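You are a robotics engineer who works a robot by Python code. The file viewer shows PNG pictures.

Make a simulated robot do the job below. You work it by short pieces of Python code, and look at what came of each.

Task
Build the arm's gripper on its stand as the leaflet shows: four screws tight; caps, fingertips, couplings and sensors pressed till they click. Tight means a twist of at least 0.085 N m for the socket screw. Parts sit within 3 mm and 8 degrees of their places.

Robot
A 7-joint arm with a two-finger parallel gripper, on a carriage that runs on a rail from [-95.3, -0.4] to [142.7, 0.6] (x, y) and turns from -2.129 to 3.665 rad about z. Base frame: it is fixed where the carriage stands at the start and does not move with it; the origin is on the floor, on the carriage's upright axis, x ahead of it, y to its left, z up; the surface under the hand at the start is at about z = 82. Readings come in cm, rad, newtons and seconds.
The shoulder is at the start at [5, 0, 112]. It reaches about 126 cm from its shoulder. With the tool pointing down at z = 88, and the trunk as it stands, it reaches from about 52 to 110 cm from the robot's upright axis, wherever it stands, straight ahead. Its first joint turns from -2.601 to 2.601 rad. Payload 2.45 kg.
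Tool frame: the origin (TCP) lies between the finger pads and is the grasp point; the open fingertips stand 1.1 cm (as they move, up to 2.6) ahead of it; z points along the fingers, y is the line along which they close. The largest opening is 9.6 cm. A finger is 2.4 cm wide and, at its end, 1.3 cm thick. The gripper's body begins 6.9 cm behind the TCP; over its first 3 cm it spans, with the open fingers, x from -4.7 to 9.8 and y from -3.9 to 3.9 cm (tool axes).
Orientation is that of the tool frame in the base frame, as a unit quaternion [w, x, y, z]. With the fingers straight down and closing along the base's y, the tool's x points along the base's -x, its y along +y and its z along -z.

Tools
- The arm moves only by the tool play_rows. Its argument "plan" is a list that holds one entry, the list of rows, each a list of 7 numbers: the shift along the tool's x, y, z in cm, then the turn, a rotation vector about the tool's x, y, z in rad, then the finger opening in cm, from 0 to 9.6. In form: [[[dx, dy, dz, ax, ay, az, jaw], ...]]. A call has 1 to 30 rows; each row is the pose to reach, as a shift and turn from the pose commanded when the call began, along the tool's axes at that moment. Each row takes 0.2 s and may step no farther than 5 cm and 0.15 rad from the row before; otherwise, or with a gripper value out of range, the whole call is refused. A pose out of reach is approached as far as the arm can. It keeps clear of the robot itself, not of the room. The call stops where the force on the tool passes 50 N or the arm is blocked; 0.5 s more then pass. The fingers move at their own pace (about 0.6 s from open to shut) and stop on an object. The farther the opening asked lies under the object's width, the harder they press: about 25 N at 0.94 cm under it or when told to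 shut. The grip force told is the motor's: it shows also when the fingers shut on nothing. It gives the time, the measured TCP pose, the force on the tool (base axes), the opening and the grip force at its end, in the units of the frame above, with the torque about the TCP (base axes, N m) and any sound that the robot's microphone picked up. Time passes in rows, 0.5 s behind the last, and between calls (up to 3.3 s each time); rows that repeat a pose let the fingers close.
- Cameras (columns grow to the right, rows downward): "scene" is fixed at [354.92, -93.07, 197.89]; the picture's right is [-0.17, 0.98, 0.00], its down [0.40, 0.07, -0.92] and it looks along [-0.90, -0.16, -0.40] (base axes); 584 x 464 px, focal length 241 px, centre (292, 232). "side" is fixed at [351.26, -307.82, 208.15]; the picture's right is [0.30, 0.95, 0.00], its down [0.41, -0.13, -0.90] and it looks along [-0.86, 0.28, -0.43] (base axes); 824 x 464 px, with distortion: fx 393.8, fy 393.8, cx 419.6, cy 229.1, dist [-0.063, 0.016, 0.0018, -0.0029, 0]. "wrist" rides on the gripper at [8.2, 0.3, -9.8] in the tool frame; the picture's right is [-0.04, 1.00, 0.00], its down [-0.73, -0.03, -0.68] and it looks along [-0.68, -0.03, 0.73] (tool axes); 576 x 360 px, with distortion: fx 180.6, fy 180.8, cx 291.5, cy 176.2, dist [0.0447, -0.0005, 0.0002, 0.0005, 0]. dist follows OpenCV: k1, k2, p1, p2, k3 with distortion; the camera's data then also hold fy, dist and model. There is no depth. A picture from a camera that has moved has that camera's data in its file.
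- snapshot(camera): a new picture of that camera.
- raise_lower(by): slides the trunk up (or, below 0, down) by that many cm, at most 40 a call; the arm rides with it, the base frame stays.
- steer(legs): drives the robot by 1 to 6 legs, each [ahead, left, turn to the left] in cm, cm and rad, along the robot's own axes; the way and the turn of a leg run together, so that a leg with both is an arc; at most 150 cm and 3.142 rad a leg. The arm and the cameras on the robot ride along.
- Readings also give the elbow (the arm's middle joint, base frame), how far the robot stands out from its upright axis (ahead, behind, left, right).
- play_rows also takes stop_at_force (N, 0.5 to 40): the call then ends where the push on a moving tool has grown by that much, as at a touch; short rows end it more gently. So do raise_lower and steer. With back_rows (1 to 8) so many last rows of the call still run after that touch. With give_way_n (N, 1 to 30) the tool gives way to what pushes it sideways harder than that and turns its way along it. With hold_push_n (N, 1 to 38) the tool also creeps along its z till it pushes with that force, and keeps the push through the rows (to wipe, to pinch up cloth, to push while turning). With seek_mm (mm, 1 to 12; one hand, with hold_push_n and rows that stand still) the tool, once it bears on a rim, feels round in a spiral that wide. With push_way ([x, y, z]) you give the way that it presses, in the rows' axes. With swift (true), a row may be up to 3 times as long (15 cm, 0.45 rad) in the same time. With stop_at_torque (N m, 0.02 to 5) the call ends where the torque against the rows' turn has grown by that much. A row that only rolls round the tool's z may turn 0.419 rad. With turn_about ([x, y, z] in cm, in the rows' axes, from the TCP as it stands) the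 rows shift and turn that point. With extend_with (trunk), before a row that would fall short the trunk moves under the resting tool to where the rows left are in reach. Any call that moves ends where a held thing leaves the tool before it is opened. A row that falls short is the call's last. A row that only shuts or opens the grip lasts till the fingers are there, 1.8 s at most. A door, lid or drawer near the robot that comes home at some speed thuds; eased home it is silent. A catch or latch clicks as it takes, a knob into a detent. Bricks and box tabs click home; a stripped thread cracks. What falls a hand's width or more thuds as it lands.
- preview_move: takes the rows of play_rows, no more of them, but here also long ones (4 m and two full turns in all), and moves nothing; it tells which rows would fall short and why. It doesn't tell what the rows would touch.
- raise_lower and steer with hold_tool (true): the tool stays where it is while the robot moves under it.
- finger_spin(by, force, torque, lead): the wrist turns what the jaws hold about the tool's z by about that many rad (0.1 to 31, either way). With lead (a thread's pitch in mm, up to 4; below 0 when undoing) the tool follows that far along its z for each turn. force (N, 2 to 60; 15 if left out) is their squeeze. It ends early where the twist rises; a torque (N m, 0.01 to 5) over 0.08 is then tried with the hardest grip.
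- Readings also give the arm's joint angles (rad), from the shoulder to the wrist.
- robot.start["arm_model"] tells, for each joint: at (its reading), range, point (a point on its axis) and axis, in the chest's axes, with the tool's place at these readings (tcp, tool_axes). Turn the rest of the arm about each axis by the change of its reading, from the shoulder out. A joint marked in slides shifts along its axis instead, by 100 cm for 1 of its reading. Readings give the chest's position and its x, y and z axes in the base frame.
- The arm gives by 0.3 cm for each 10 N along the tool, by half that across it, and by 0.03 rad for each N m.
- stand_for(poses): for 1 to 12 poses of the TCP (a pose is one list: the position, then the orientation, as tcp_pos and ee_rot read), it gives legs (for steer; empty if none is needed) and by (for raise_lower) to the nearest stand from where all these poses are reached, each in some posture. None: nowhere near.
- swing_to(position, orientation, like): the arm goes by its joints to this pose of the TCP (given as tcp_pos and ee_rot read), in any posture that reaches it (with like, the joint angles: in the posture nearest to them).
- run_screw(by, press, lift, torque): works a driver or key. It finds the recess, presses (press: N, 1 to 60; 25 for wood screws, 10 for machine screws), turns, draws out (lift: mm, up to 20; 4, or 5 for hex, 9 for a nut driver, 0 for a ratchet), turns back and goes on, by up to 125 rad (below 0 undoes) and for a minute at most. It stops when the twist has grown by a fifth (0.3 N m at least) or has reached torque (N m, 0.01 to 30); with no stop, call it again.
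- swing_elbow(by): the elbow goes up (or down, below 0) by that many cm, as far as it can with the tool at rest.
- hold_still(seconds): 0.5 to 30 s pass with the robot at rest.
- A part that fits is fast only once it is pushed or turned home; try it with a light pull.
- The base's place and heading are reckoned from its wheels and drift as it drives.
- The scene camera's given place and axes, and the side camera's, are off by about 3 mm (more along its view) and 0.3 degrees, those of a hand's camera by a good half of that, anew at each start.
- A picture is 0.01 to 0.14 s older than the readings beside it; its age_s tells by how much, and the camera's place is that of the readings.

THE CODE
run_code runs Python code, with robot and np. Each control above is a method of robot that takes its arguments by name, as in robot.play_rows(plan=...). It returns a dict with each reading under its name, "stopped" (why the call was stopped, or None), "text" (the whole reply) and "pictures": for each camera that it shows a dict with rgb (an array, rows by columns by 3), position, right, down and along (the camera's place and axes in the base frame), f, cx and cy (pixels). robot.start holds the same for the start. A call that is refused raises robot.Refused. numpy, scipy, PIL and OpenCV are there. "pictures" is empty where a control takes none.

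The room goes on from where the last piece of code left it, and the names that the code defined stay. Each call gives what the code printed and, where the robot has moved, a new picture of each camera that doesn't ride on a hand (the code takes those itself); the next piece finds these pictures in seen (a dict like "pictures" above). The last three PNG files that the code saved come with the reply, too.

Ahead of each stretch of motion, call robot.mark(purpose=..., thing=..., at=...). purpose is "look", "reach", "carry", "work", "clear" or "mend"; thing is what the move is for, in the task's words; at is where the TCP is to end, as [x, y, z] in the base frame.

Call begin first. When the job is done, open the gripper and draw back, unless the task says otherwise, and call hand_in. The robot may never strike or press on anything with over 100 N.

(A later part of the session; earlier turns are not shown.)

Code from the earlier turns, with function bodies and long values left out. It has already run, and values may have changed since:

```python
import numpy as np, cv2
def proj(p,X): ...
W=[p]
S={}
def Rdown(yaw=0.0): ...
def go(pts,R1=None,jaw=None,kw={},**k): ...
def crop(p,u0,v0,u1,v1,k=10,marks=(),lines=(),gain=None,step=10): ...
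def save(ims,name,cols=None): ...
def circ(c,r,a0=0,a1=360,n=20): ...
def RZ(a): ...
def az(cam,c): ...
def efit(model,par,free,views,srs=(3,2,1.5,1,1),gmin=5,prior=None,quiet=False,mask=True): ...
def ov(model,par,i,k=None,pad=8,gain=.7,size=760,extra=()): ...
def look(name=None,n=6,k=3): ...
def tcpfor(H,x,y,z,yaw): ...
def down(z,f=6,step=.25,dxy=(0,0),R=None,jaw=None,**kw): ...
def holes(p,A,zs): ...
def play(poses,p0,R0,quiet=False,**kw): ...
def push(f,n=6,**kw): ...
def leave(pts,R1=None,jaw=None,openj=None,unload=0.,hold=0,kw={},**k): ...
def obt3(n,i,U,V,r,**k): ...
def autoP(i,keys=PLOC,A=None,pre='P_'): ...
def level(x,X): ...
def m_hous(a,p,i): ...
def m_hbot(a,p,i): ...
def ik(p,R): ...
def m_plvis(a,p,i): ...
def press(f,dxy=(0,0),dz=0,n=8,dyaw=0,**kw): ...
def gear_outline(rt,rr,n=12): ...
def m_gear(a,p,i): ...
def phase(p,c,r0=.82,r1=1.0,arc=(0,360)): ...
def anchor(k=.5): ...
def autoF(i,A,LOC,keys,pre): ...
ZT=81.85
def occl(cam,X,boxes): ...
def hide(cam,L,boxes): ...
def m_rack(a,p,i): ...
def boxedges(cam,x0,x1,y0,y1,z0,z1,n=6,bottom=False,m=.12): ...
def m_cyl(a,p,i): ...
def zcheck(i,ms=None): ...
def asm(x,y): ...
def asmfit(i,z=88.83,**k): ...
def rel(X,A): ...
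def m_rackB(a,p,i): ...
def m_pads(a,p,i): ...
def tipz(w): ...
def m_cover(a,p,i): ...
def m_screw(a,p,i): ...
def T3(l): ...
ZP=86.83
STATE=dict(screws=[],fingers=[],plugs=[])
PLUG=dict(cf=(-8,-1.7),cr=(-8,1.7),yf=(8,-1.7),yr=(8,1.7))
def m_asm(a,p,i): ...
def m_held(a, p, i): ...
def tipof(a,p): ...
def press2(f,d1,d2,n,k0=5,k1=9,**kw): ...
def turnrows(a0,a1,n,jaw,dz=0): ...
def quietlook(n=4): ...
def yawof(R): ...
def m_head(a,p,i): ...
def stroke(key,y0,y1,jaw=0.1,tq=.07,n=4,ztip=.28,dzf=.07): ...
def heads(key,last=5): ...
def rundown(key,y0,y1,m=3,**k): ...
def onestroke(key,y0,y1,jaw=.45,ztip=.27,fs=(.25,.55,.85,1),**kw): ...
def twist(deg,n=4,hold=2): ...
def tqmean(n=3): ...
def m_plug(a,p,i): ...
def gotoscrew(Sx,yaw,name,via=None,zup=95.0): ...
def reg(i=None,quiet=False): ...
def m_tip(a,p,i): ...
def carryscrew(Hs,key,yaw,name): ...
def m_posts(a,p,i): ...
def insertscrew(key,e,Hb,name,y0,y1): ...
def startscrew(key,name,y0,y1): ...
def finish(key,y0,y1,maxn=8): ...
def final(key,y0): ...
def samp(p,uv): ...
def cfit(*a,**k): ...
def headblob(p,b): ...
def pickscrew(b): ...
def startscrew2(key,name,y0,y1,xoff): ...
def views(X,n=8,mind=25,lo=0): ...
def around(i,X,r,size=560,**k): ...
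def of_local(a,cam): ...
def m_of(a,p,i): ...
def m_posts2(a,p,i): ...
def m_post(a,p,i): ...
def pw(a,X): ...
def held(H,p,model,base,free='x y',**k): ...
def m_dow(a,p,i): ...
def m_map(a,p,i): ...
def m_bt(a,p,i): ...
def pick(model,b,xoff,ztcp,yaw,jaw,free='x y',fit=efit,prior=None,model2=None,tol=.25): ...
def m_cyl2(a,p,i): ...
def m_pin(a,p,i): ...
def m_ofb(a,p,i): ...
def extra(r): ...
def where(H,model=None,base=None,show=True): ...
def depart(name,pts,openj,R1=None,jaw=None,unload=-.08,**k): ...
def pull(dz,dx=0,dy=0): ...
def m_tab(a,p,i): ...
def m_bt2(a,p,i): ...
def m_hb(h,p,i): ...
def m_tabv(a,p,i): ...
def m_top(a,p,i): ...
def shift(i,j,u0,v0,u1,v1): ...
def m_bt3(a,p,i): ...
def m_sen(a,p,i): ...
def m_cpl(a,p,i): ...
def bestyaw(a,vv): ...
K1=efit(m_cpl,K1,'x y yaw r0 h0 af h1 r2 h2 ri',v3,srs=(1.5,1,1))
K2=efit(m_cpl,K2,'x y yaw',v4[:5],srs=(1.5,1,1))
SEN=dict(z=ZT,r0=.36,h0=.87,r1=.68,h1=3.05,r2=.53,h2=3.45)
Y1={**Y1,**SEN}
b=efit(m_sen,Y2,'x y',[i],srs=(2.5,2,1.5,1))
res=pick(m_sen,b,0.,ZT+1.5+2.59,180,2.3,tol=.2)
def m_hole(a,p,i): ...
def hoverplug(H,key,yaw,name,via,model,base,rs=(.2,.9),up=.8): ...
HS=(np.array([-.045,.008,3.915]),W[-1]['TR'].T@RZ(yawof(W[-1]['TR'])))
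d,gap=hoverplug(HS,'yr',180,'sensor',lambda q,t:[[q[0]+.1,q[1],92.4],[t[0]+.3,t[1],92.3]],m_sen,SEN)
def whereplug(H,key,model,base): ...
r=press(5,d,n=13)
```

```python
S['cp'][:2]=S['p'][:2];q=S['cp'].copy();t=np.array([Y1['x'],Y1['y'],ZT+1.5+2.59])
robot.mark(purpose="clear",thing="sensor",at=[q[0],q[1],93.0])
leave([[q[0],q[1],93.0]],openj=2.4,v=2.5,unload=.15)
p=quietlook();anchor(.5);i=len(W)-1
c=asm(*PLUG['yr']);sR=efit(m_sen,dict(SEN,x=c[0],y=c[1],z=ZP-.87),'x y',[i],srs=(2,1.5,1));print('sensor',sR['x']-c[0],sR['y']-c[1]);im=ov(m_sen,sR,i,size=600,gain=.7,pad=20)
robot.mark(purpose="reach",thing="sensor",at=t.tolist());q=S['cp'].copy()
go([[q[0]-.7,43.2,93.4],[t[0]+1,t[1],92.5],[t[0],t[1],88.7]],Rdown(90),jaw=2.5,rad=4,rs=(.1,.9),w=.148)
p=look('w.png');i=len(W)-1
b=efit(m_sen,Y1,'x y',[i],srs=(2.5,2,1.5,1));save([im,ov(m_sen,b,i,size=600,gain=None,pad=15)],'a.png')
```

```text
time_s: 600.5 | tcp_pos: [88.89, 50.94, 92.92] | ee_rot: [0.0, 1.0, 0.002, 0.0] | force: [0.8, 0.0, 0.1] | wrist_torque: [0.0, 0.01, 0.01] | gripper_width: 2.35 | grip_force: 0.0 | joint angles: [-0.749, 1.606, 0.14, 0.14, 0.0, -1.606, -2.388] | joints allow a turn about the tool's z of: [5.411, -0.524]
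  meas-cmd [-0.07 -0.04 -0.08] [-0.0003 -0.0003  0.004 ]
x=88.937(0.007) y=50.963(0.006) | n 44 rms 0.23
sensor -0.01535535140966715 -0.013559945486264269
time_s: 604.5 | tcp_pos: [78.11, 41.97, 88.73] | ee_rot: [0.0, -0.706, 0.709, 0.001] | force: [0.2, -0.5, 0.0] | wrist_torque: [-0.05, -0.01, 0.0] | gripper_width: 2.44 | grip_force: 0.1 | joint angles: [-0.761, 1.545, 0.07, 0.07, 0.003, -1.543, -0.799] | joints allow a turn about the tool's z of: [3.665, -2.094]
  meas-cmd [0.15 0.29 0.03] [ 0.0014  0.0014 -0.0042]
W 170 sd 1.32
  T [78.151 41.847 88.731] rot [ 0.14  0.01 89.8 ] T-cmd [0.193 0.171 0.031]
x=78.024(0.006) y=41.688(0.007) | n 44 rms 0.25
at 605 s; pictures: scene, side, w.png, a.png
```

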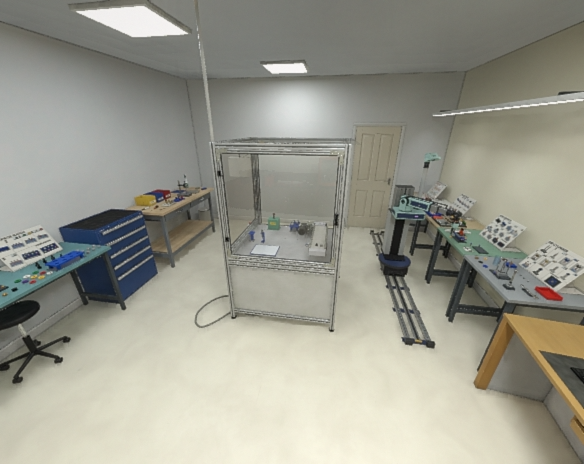

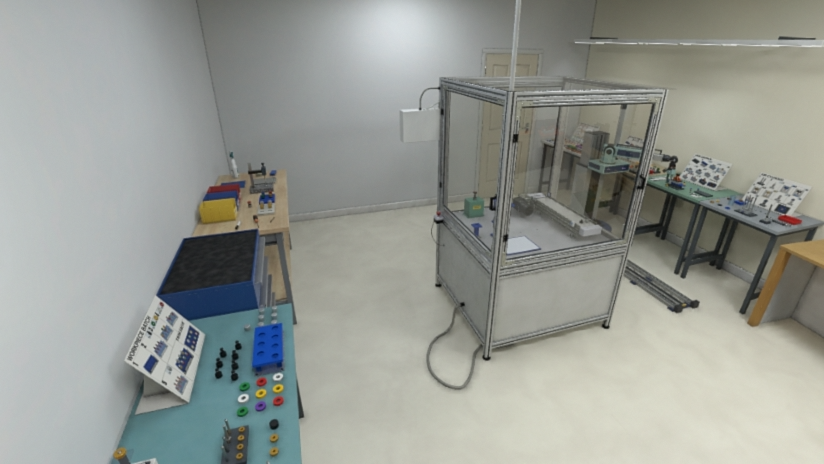

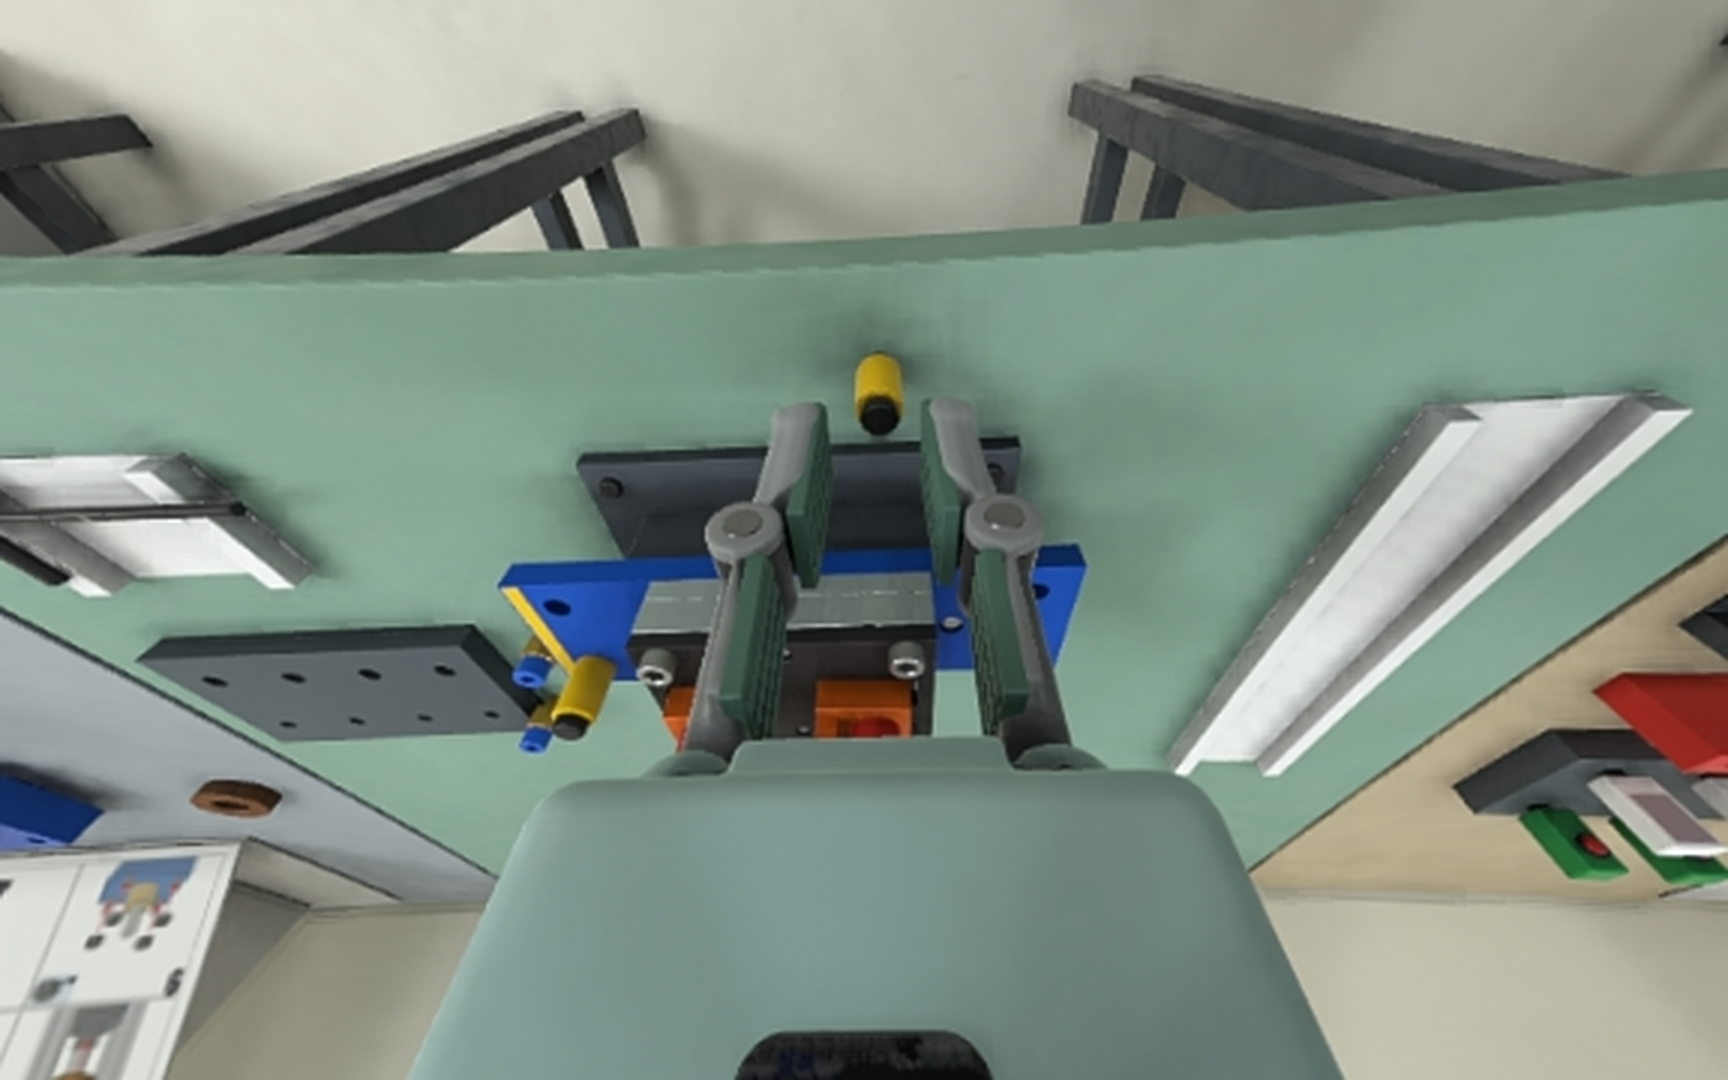

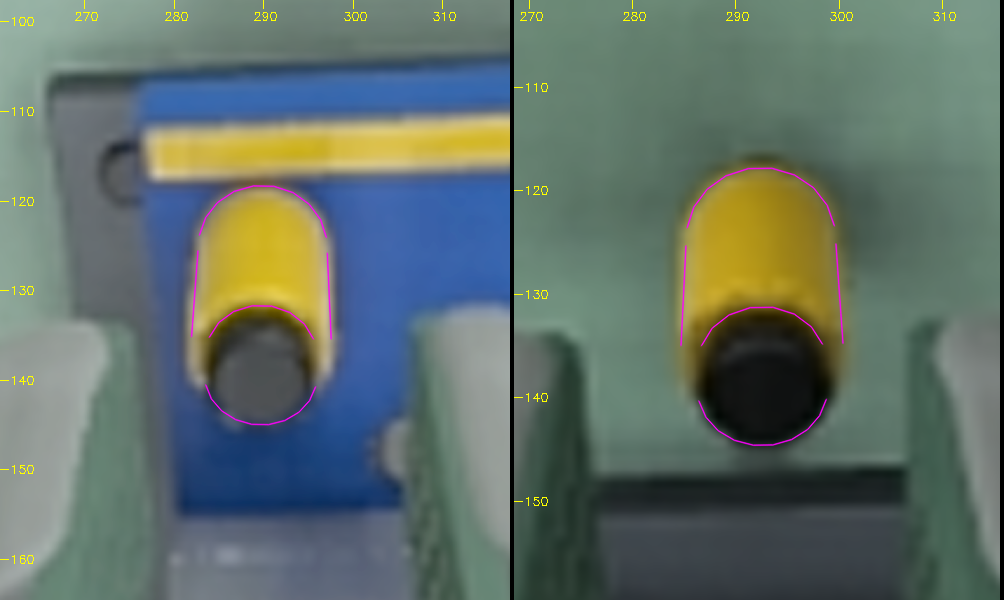

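```python
res=pick(m_sen,b,0.,ZT+1.5+2.59,90,2.3,tol=.2)
Ho,Hc=res
HS=((Ho[0]*[1,0,1]+Hc[0])/2,W[-1]['TR'].T@RZ(yawof(W[-1]['TR'])));print(HS[0])
d,gap=hoverplug(HS,'yf',90,'sensor',lambda q,t:[[q[0]+.3,q[1],90],[t[0]-1.5,43.3,92.7],[t[0],t[1]-.7,92.5]],m_sen,SEN)
```

```text
time_s: 606.0 | tcp_pos: [78.03, 41.81, 85.94] | ee_rot: [0.0, 0.708, -0.706, -0.001] | force: [-0.4, 1.0, -0.3] | wrist_torque: [0.0, 0.01, 0.01] | gripper_width: 2.33 | grip_force: 0.1 | joint angles: [-0.759, 1.497, 0.07, 0.07, 0.005, -1.496, -0.808] | joints allow a turn about the tool's z of: [3.665, -2.094]
  meas-cmd [0.1  0.21 0.02] [0.0021 0.0023 0.0011]
W 171 sd 1.5
  T [77.971 41.723 85.894] rot [ 0.19 -0.08 90.17] T-cmd [ 0.041  0.123 -0.031]
x=77.908(0.005) y=41.680(0.007) | n 43 rms 0.20
open [0.05477623 0.05835885 4.04353752]
time_s: 606.8 | tcp_pos: [78.03, 41.81, 85.93] | ee_rot: [0.0, 0.708, -0.706, -0.001] | force: [-0.2, 0.8, -0.7] | mean force: [0.21, 0.08, 0.22] | wrist_torque: [0.01, 0.01, -0.01] | gripper_width: 1.39 | grip_force: 24.3 | joint angles: [-0.759, 1.497, 0.07, 0.07, 0.003, -1.496, -0.808] | joints allow a turn about the tool's z of: [3.665, -2.094]
  meas-cmd [0.1  0.21 0.01] [0.0021 0.0023 0.0011]
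W 172 sd 3.08
  T [77.971 41.723 85.889] rot [ 0.19 -0.08 90.17] T-cmd [ 0.041  0.123 -0.036]
x=77.956(0.009) y=41.694(0.007) | n 20 rms 0.16
shut [0.04115459 0.01016432 4.03851796]
[0.04796541 0.00508216 4.04102774]
[88.9675389  47.61191894 91.67114468] 90.00000065619777
time_s: 609.1 | tcp_pos: [89.01, 47.68, 91.63] | ee_rot: [0.0, 0.708, -0.706, -0.001] | force: [0.0, -0.4, 0.6] | wrist_torque: [0.03, -0.01, 0.01] | gripper_width: 1.39 | grip_force: 24.8 | joint angles: [-0.712, 1.588, 0.129, 0.129, 0.003, -1.587, -0.853] | joints allow a turn about the tool's z of: [3.84, -2.094]
  meas-cmd [ 0.04  0.07 -0.04] [-0.0016  0.0002  0.0028]
W 173 sd 2.21
  T [89.017 47.646 91.618] rot [ 0.17 -0.04 90.2 ] T-cmd [ 0.05   0.035 -0.053]
x=81.040(0.011) y=49.349(0.008) z=89.368(0.012) yaw=0.168(0.033) | n 84 rms 0.22
{'x': np.float64(88.922), 'y': np.float64(47.524), 'z': np.float64(87.559), 'yaw': np.float64(90.197)}
x=88.913(0.009) y=47.530(0.007) | n 22 rms 0.22
x=88.963(0.014) y=47.592(0.012) | n 14 rms 0.29
hole nominal [88.95736585 47.57617176]
d [0.04269081 0.05708231] gap 0.7289645687016559
at 609 s; pictures: scene, side, a.png, w.png, b.png
```

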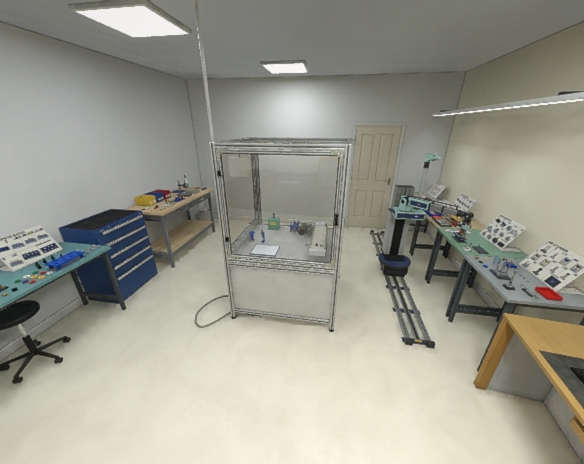

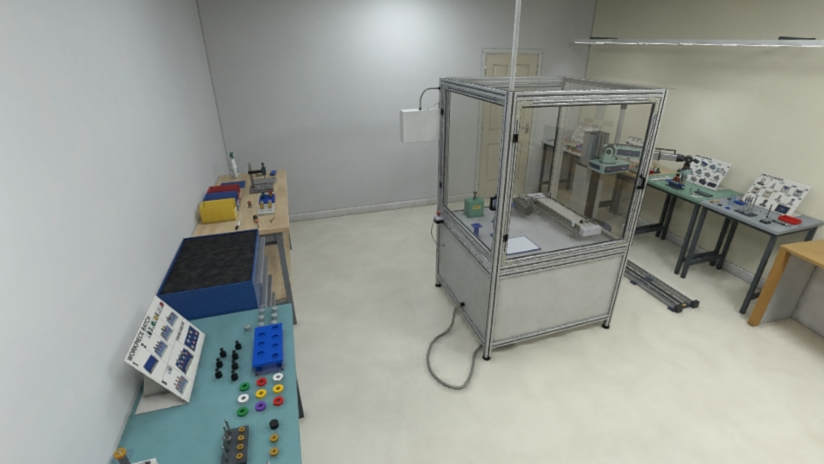

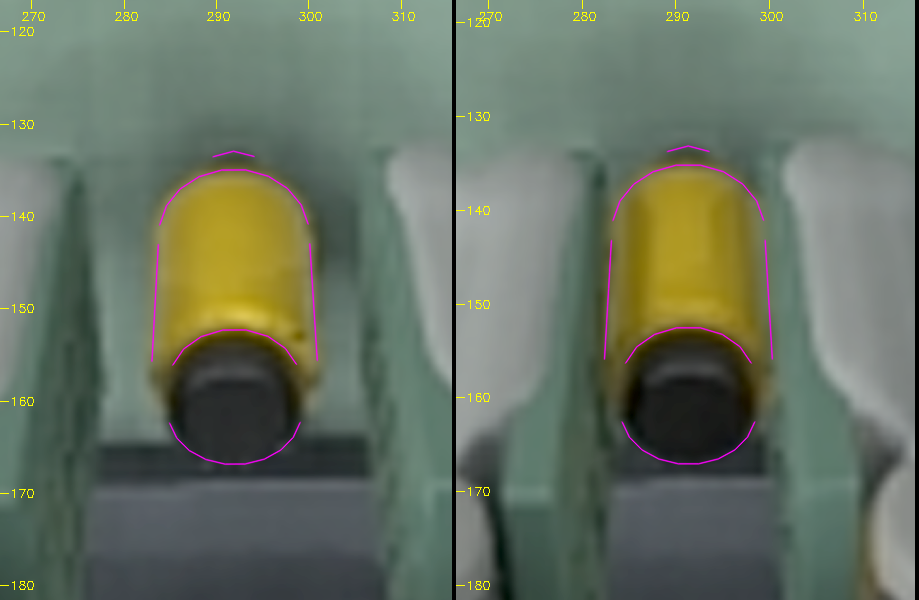

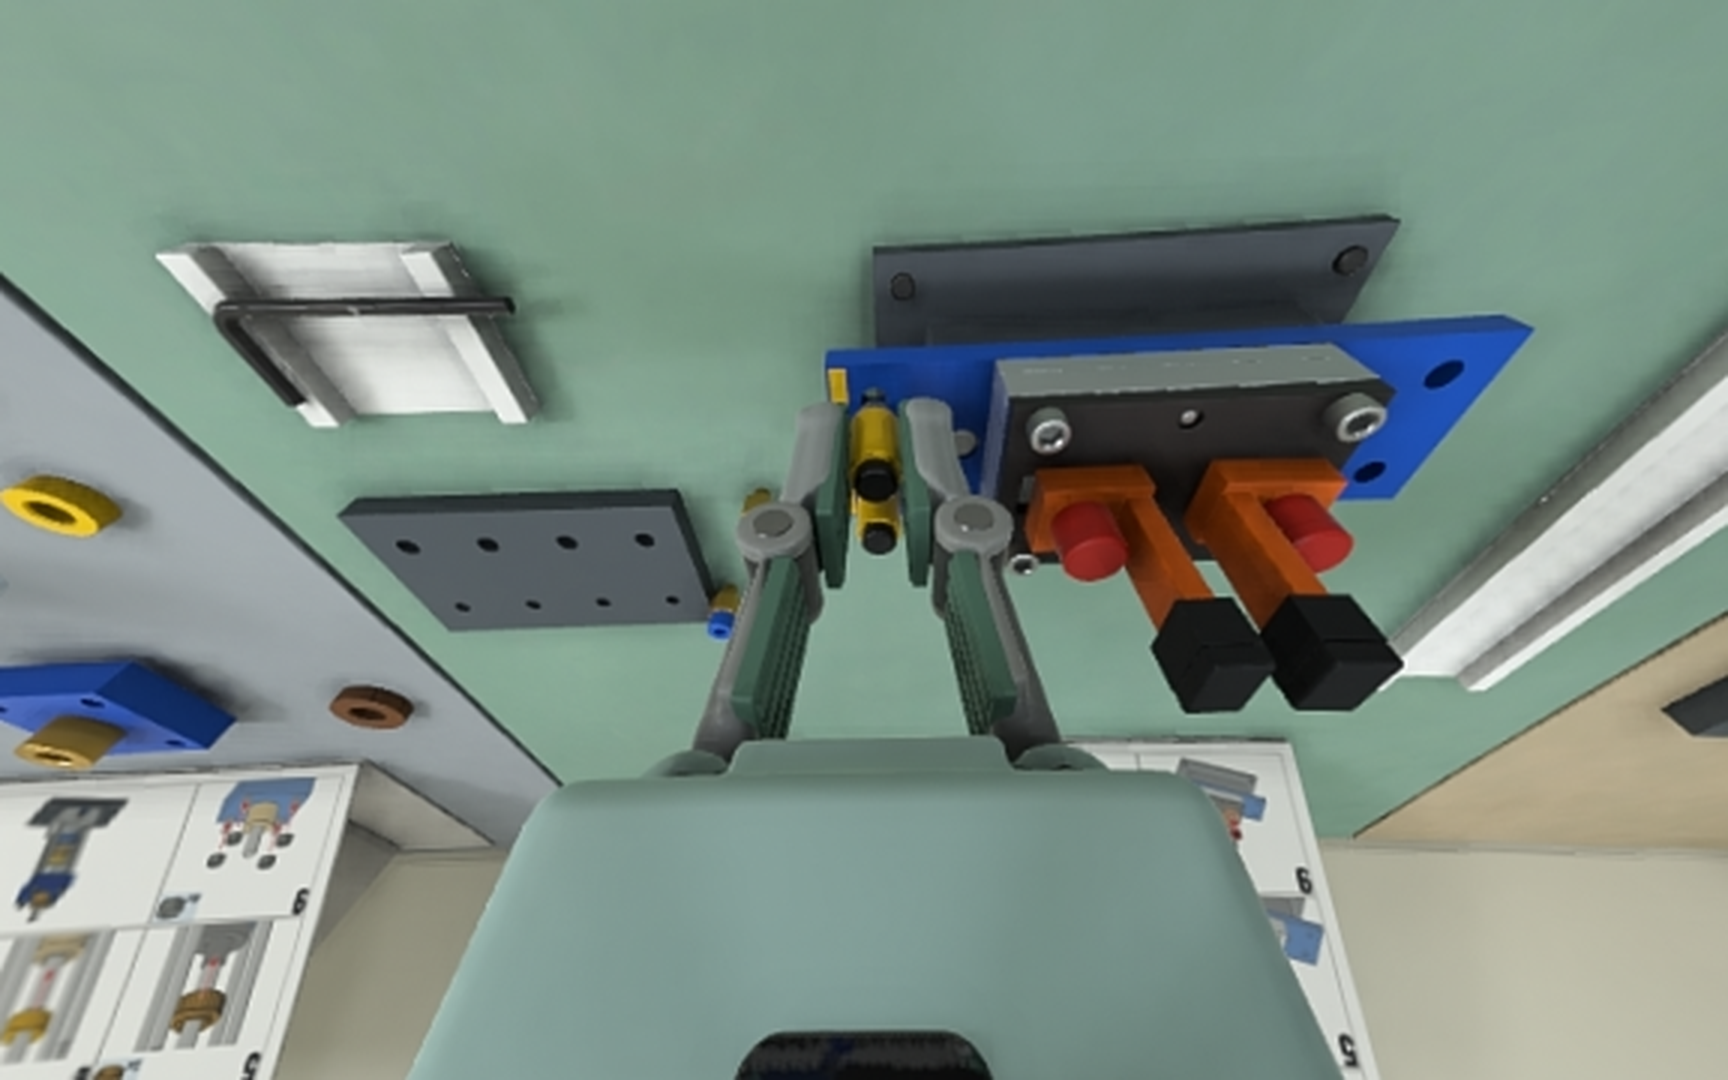

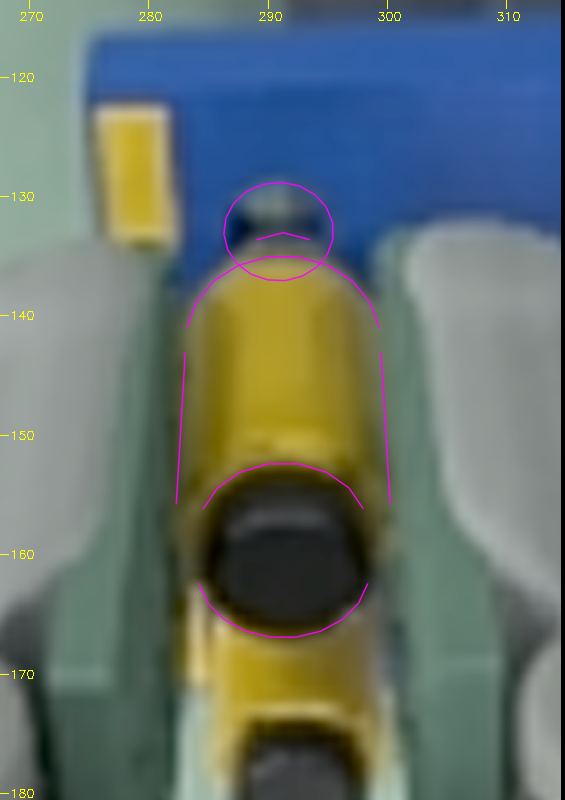

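```python
r=press(5,d,n=13);print(extra(r))
STATE['plugs'].append('yf')
a=whereplug(HS,'yf',m_sen,SEN);save([crop(W[k],255,105,345,195,8,gain=.7) for k in (-2,-1)],'a.png')
K1=efit(m_cpl,K1,'x y yaw',[164,165,166,167],srs=(1.5,1,1));K2=efit(m_cpl,K2,'x y yaw',[164,165,166],srs=(1.5,1,1))
```

```text
time_s: 611.8 | tcp_pos: [88.99, 47.78, 90.01] | ee_rot: [0.0, 0.708, -0.706, -0.002] | force: [0.9, -1.4, 2.9] | mean force: [0.24, -0.55, 0.43] | wrist_torque: [-0.03, 0.07, -0.04] | gripper_width: 1.39 | grip_force: 24.8 | joint angles: [-0.712, 1.567, 0.131, 0.131, 0.005, -1.567, -0.853] | joints allow a turn about the tool's z of: [3.84, -2.094] | heard: snap
  meas-cmd [-0.02  0.11  0.15] [-0.0002  0.0016  0.0028]
['heard: snap']
tip-hole -0.04 -0.005 depth 0.806 seen 0.797 of 0.87 tcp z 90.01
x=94.431(0.002) y=55.120(0.002) yaw=6.123(0.832) | n 250 rms 0.24
x=97.339(0.002) y=61.748(0.002) yaw=49.471(0.551) | n 198 rms 0.22
at 612 s; pictures: scene, side, a.png
```

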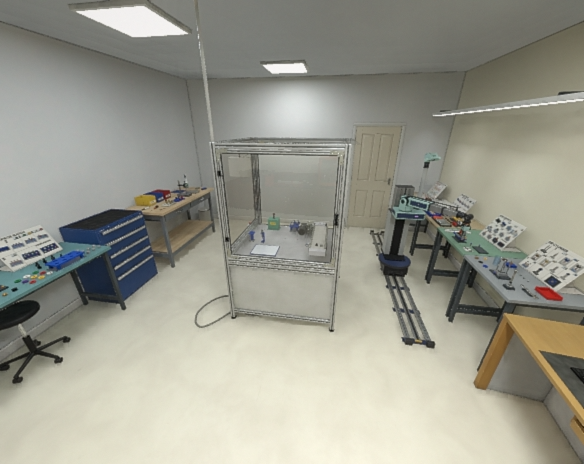

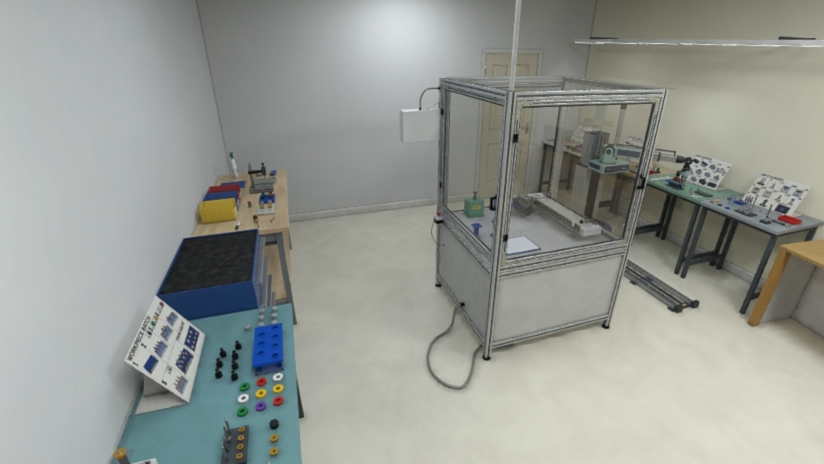

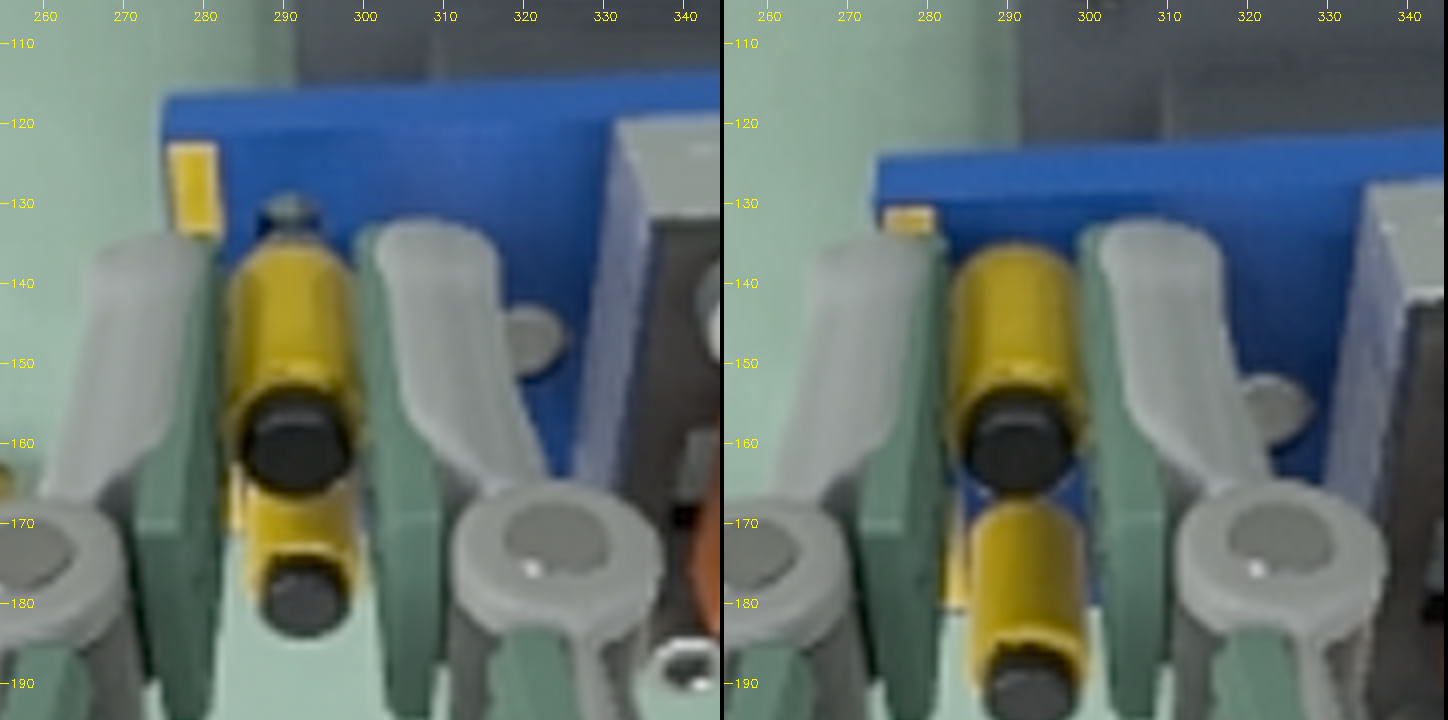

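```python
n30=np.array([0,np.sin(np.radians(30)),np.cos(np.radians(30))])
def leaf(p,x0,x1,s0,s1,k=40):
    xs=np.arange(x0,x1,1/k);ss=np.arange(s1,s0,-1/k);XX,SS=np.meshgrid(xs,ss)
    X=np.stack([XX,79.6+SS*n30[1],82+SS*n30[2]],-1);uv=np.nan_to_num(proj(p,X),nan=-100).astype(np.float32)
    return cv2.remap(p['rgb'],uv[...,0],uv[...,1],cv2.INTER_CUBIC)
for X in ([85,82,86],[94,82,86],[85,87,95],[75,82,86]):
    print(X,[tuple(map(int,t)) for t in views(X,mind=6,n=8)])
save([leaf(W[i],60,102,0,22,22) for i in (2,138,146,81)],'a.png',2)
```

```text
[85, 82, 86] [(14, 25, -154, 20), (81, 27, -40, 25), (13, 27, -154, 31), (5, 37, -114, 32), (106, 37, -91, 25), (68, 38, -103, 25), (86, 42, -80, 22), (1, 42, -137, 43)]
[94, 82, 86] [(4, 16, -111, 54), (81, 21, -59, 32), (24, 26, -144, 23), (14, 32, -161, 15), (13, 34, -161, 24), (65, 37, -98, 18), (5, 41, -127, 29), (68, 41, -117, 23)]
[85, 87, 95] [(3, 27, -150, 12), (81, 28, -48, 5), (1, 40, -131, 30), (79, 43, -98, 13), (83, 45, -81, 13), (44, 46, -109, 9), (155, 47, -72, 6)]
[75, 82, 86] [(14, 17, -137, 30), (13, 20, -138, 43), (147, 31, -93, 17), (132, 31, -56, 16), (1, 38, -122, 50), (106, 39, -75, 24), (119, 40, -69, 27), (134, 41, -62, 25)]
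at 612 s; pictures: a.png
```

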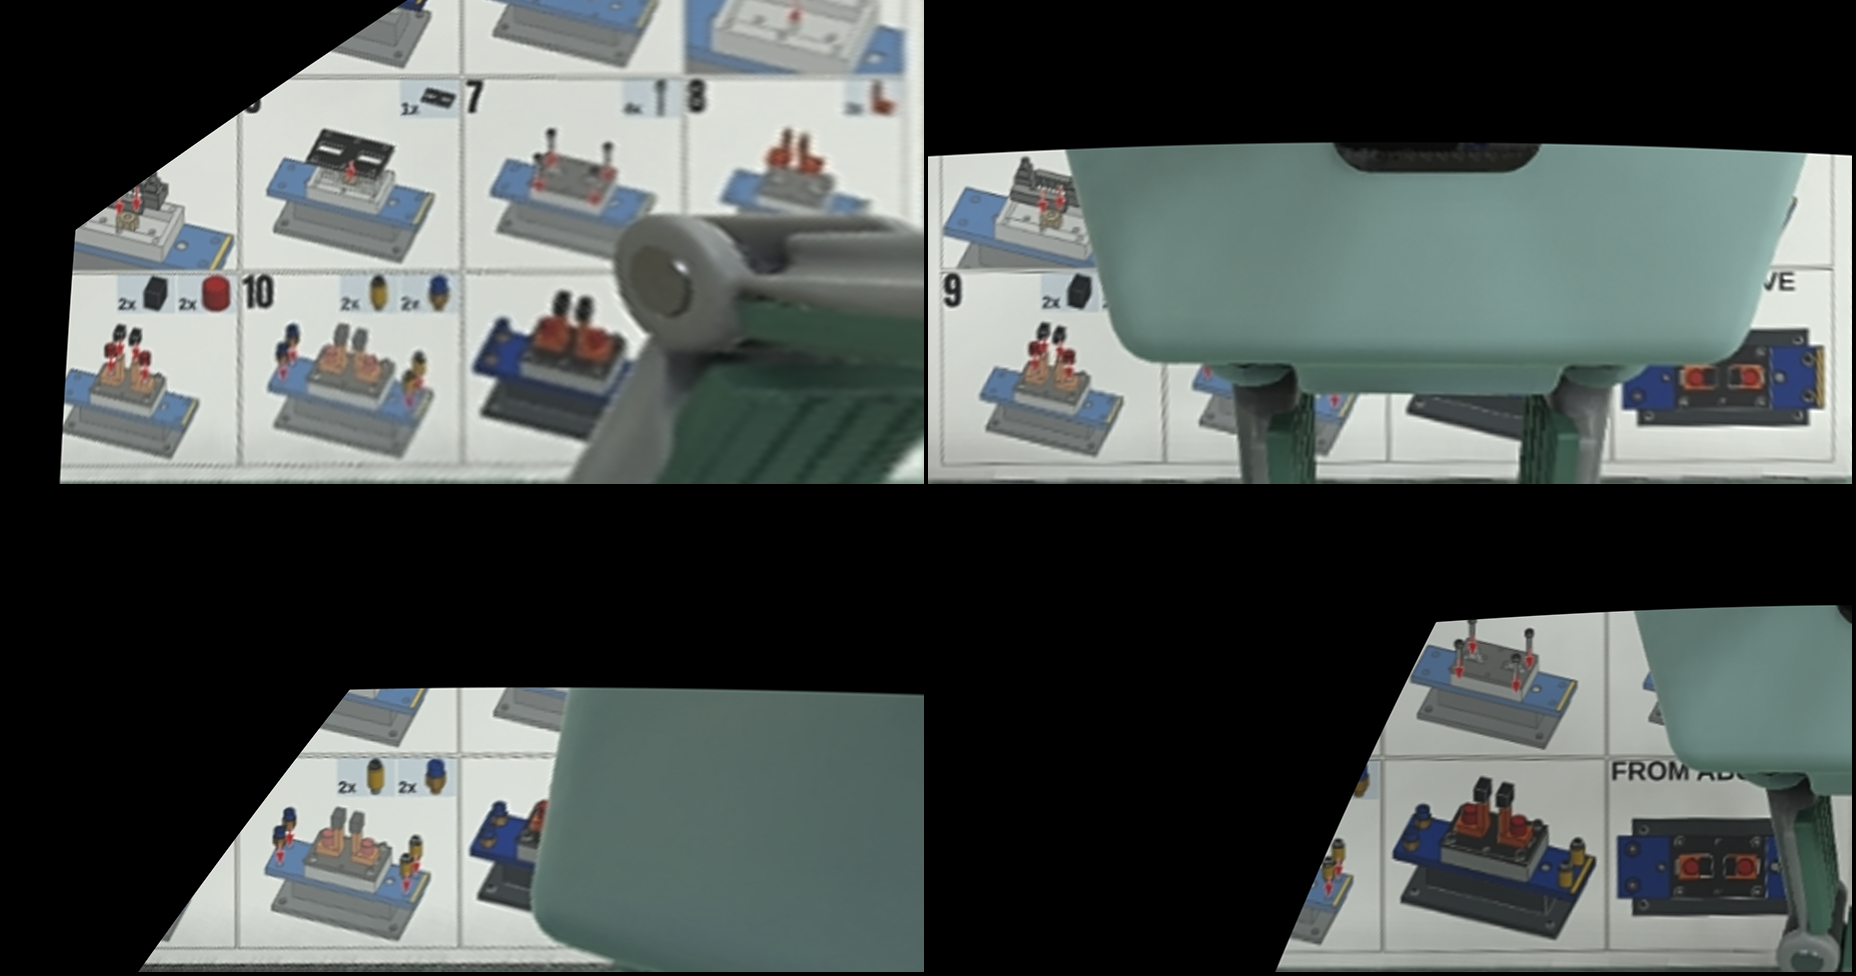

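```python
g=lambda im:(255*(im/255.)**.6).astype(np.uint8)
save([g(leaf(W[4],90.5,95,2.5,7,130)),g(leaf(W[81],90.5,95,2.5,7,130)),g(leaf(W[81],80.5,85,4,8.5,130)),g(leaf(W[14],77,81.5,6.5,11,130)),g(leaf(W[14],80.5,85,4,8.5,130)),g(leaf(W[4],80.5,85,4,8.5,130))],'a.png',3)
```

```text
at 612 s; pictures: a.png
```

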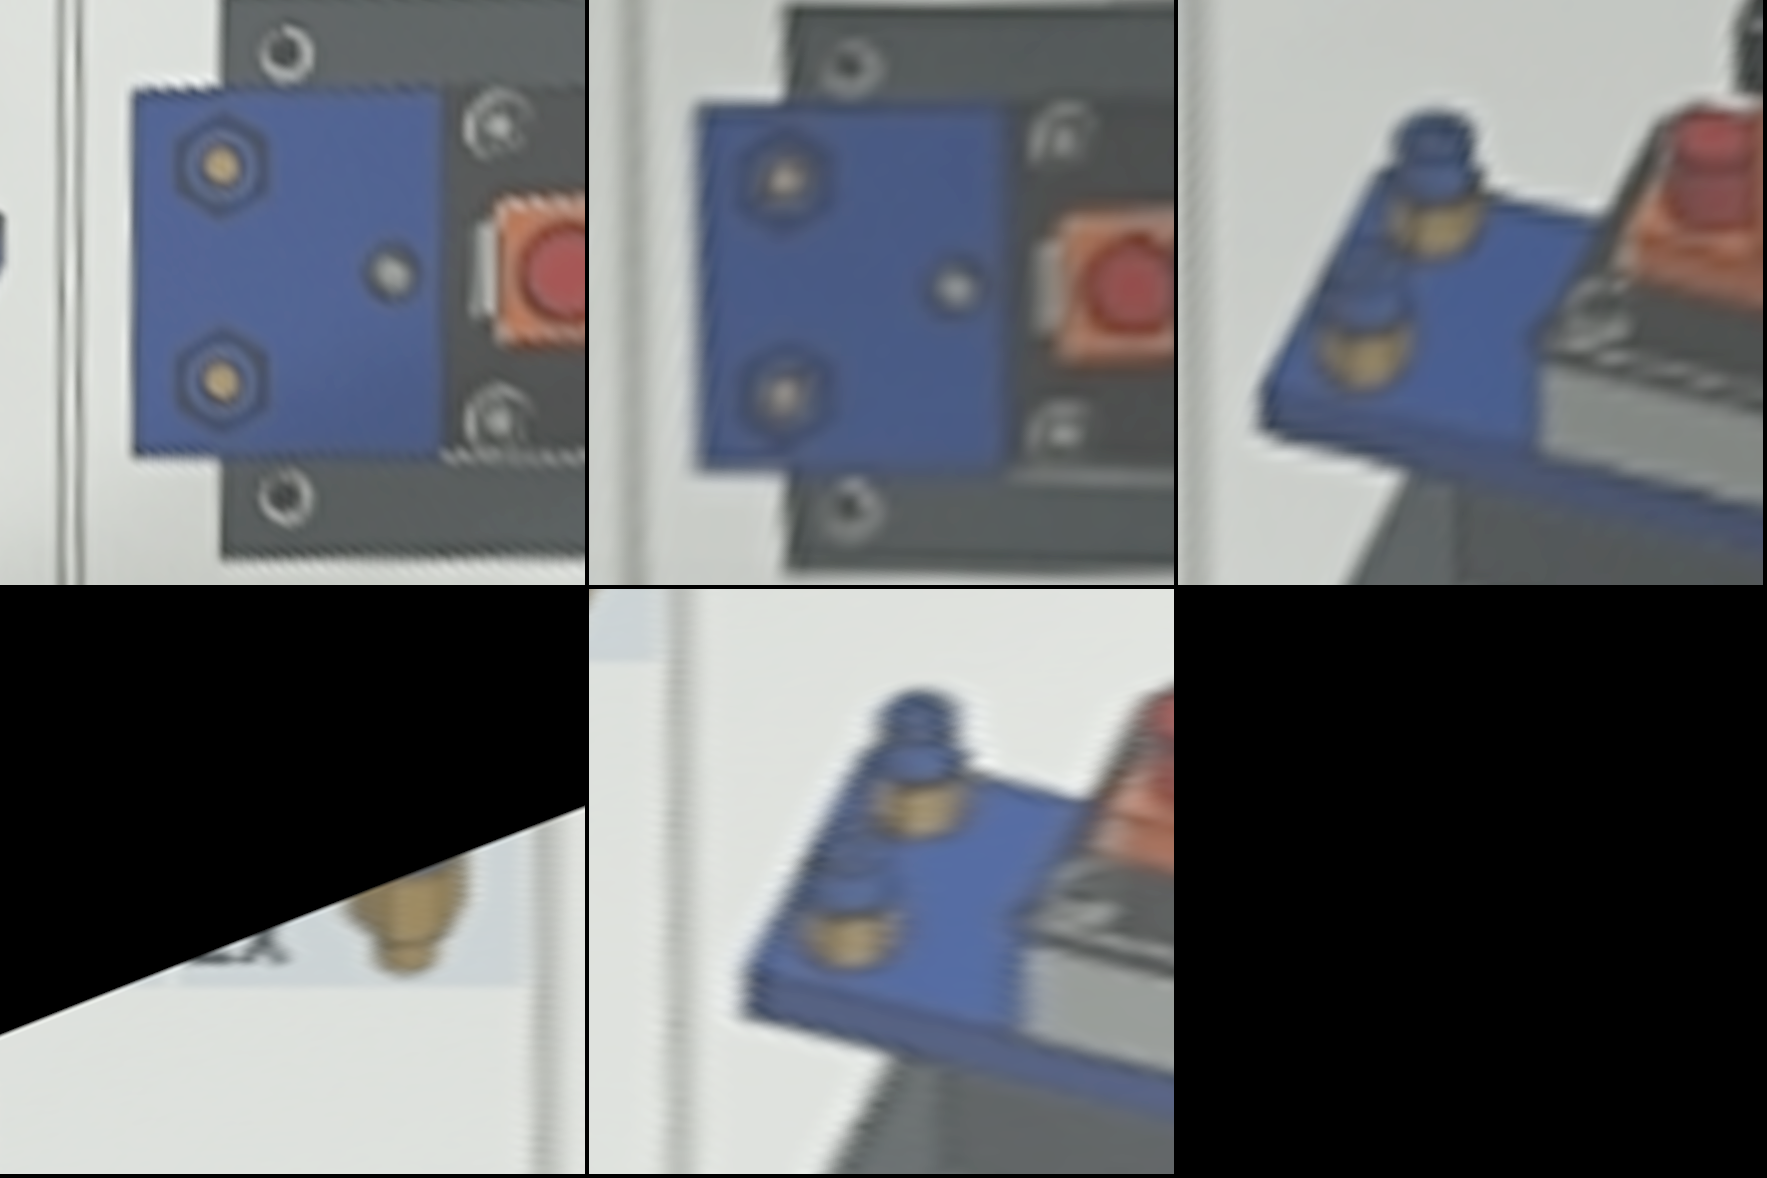

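```python
S['cp'][:2]=S['p'][:2];q=S['cp'].copy();t=np.array([K1['x'],K1['y'],ZT+1.35+2.59])
robot.mark(purpose="clear",thing="sensor",at=[q[0],q[1],93.1])
leave([[q[0],q[1],93.1]],openj=2.4,v=2.5,unload=.15)
p=quietlook();anchor(.5);i=len(W)-1
c=asm(*PLUG['yf']);sF=efit(m_sen,dict(SEN,x=c[0],y=c[1],z=ZP-.87),'x y',[i],srs=(2,1.5,1));print('sensor',sF['x']-c[0],sF['y']-c[1]);im=ov(m_sen,sF,i,size=600,gain=.7,pad=25)
robot.mark(purpose="reach",thing="coupling",at=t.tolist());q=S['cp'].copy()
go([[t[0]-.3,t[1]-.4,93.2],[t[0],t[1],88.2]],Rdown(67.5),jaw=2.5,rad=3,rs=(.1,.9),w=.148)
p=look('w.png');i=len(W)-1
b=efit(m_cpl,K1,'x y yaw',[i],srs=(2.5,2,1.5,1),prior=dict(yaw=2));save([im,ov(m_cpl,b,i,size=600,gain=None,pad=12)],'a.png')
```

```text
time_s: 613.3 | tcp_pos: [88.92, 48.16, 93.21] | ee_rot: [0.0, 0.708, -0.706, -0.002] | force: [1.3, 0.7, -0.1] | wrist_torque: [-0.01, 0.01, 0.0] | gripper_width: 2.39 | grip_force: 0.1 | joint angles: [-0.717, 1.611, 0.131, 0.131, 0.005, -1.611, -0.85] | joints allow a turn about the tool's z of: [3.84, -2.094]
  meas-cmd [-0.02  0.55  0.11] [-0.0002  0.0016  0.0028]
x=88.882(0.005) y=47.614(0.007) | n 44 rms 0.20
sensor -0.07534568445993273 0.03768009946191597
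time_s: 614.9 | tcp_pos: [94.66, 55.03, 88.58] | ee_rot: [0.002, -0.554, 0.833, 0.0] | force: [-0.4, 0.2, -0.2] | wrist_torque: [0.01, -0.04, 0.0] | gripper_width: 2.39 | grip_force: 0.1 | joint angles: [-0.737, 1.548, 0.175, 0.175, 0.0, -1.545, -0.431] | joints allow a turn about the tool's z of: [3.316, -2.443]
  meas-cmd [ 0.23 -0.09  0.38] [ 0.0022 -0.0033 -0.0043]
W 176 sd 1.3
  T [94.656 54.963 88.513] rot [-0.01 -0.2  67.27] T-cmd [ 0.226 -0.157  0.313]
x=94.476(0.005) y=55.118(0.006) yaw=6.884(1.287) | n 61 rms 0.23
at 615 s; pictures: scene, side, w.png, a.png
```

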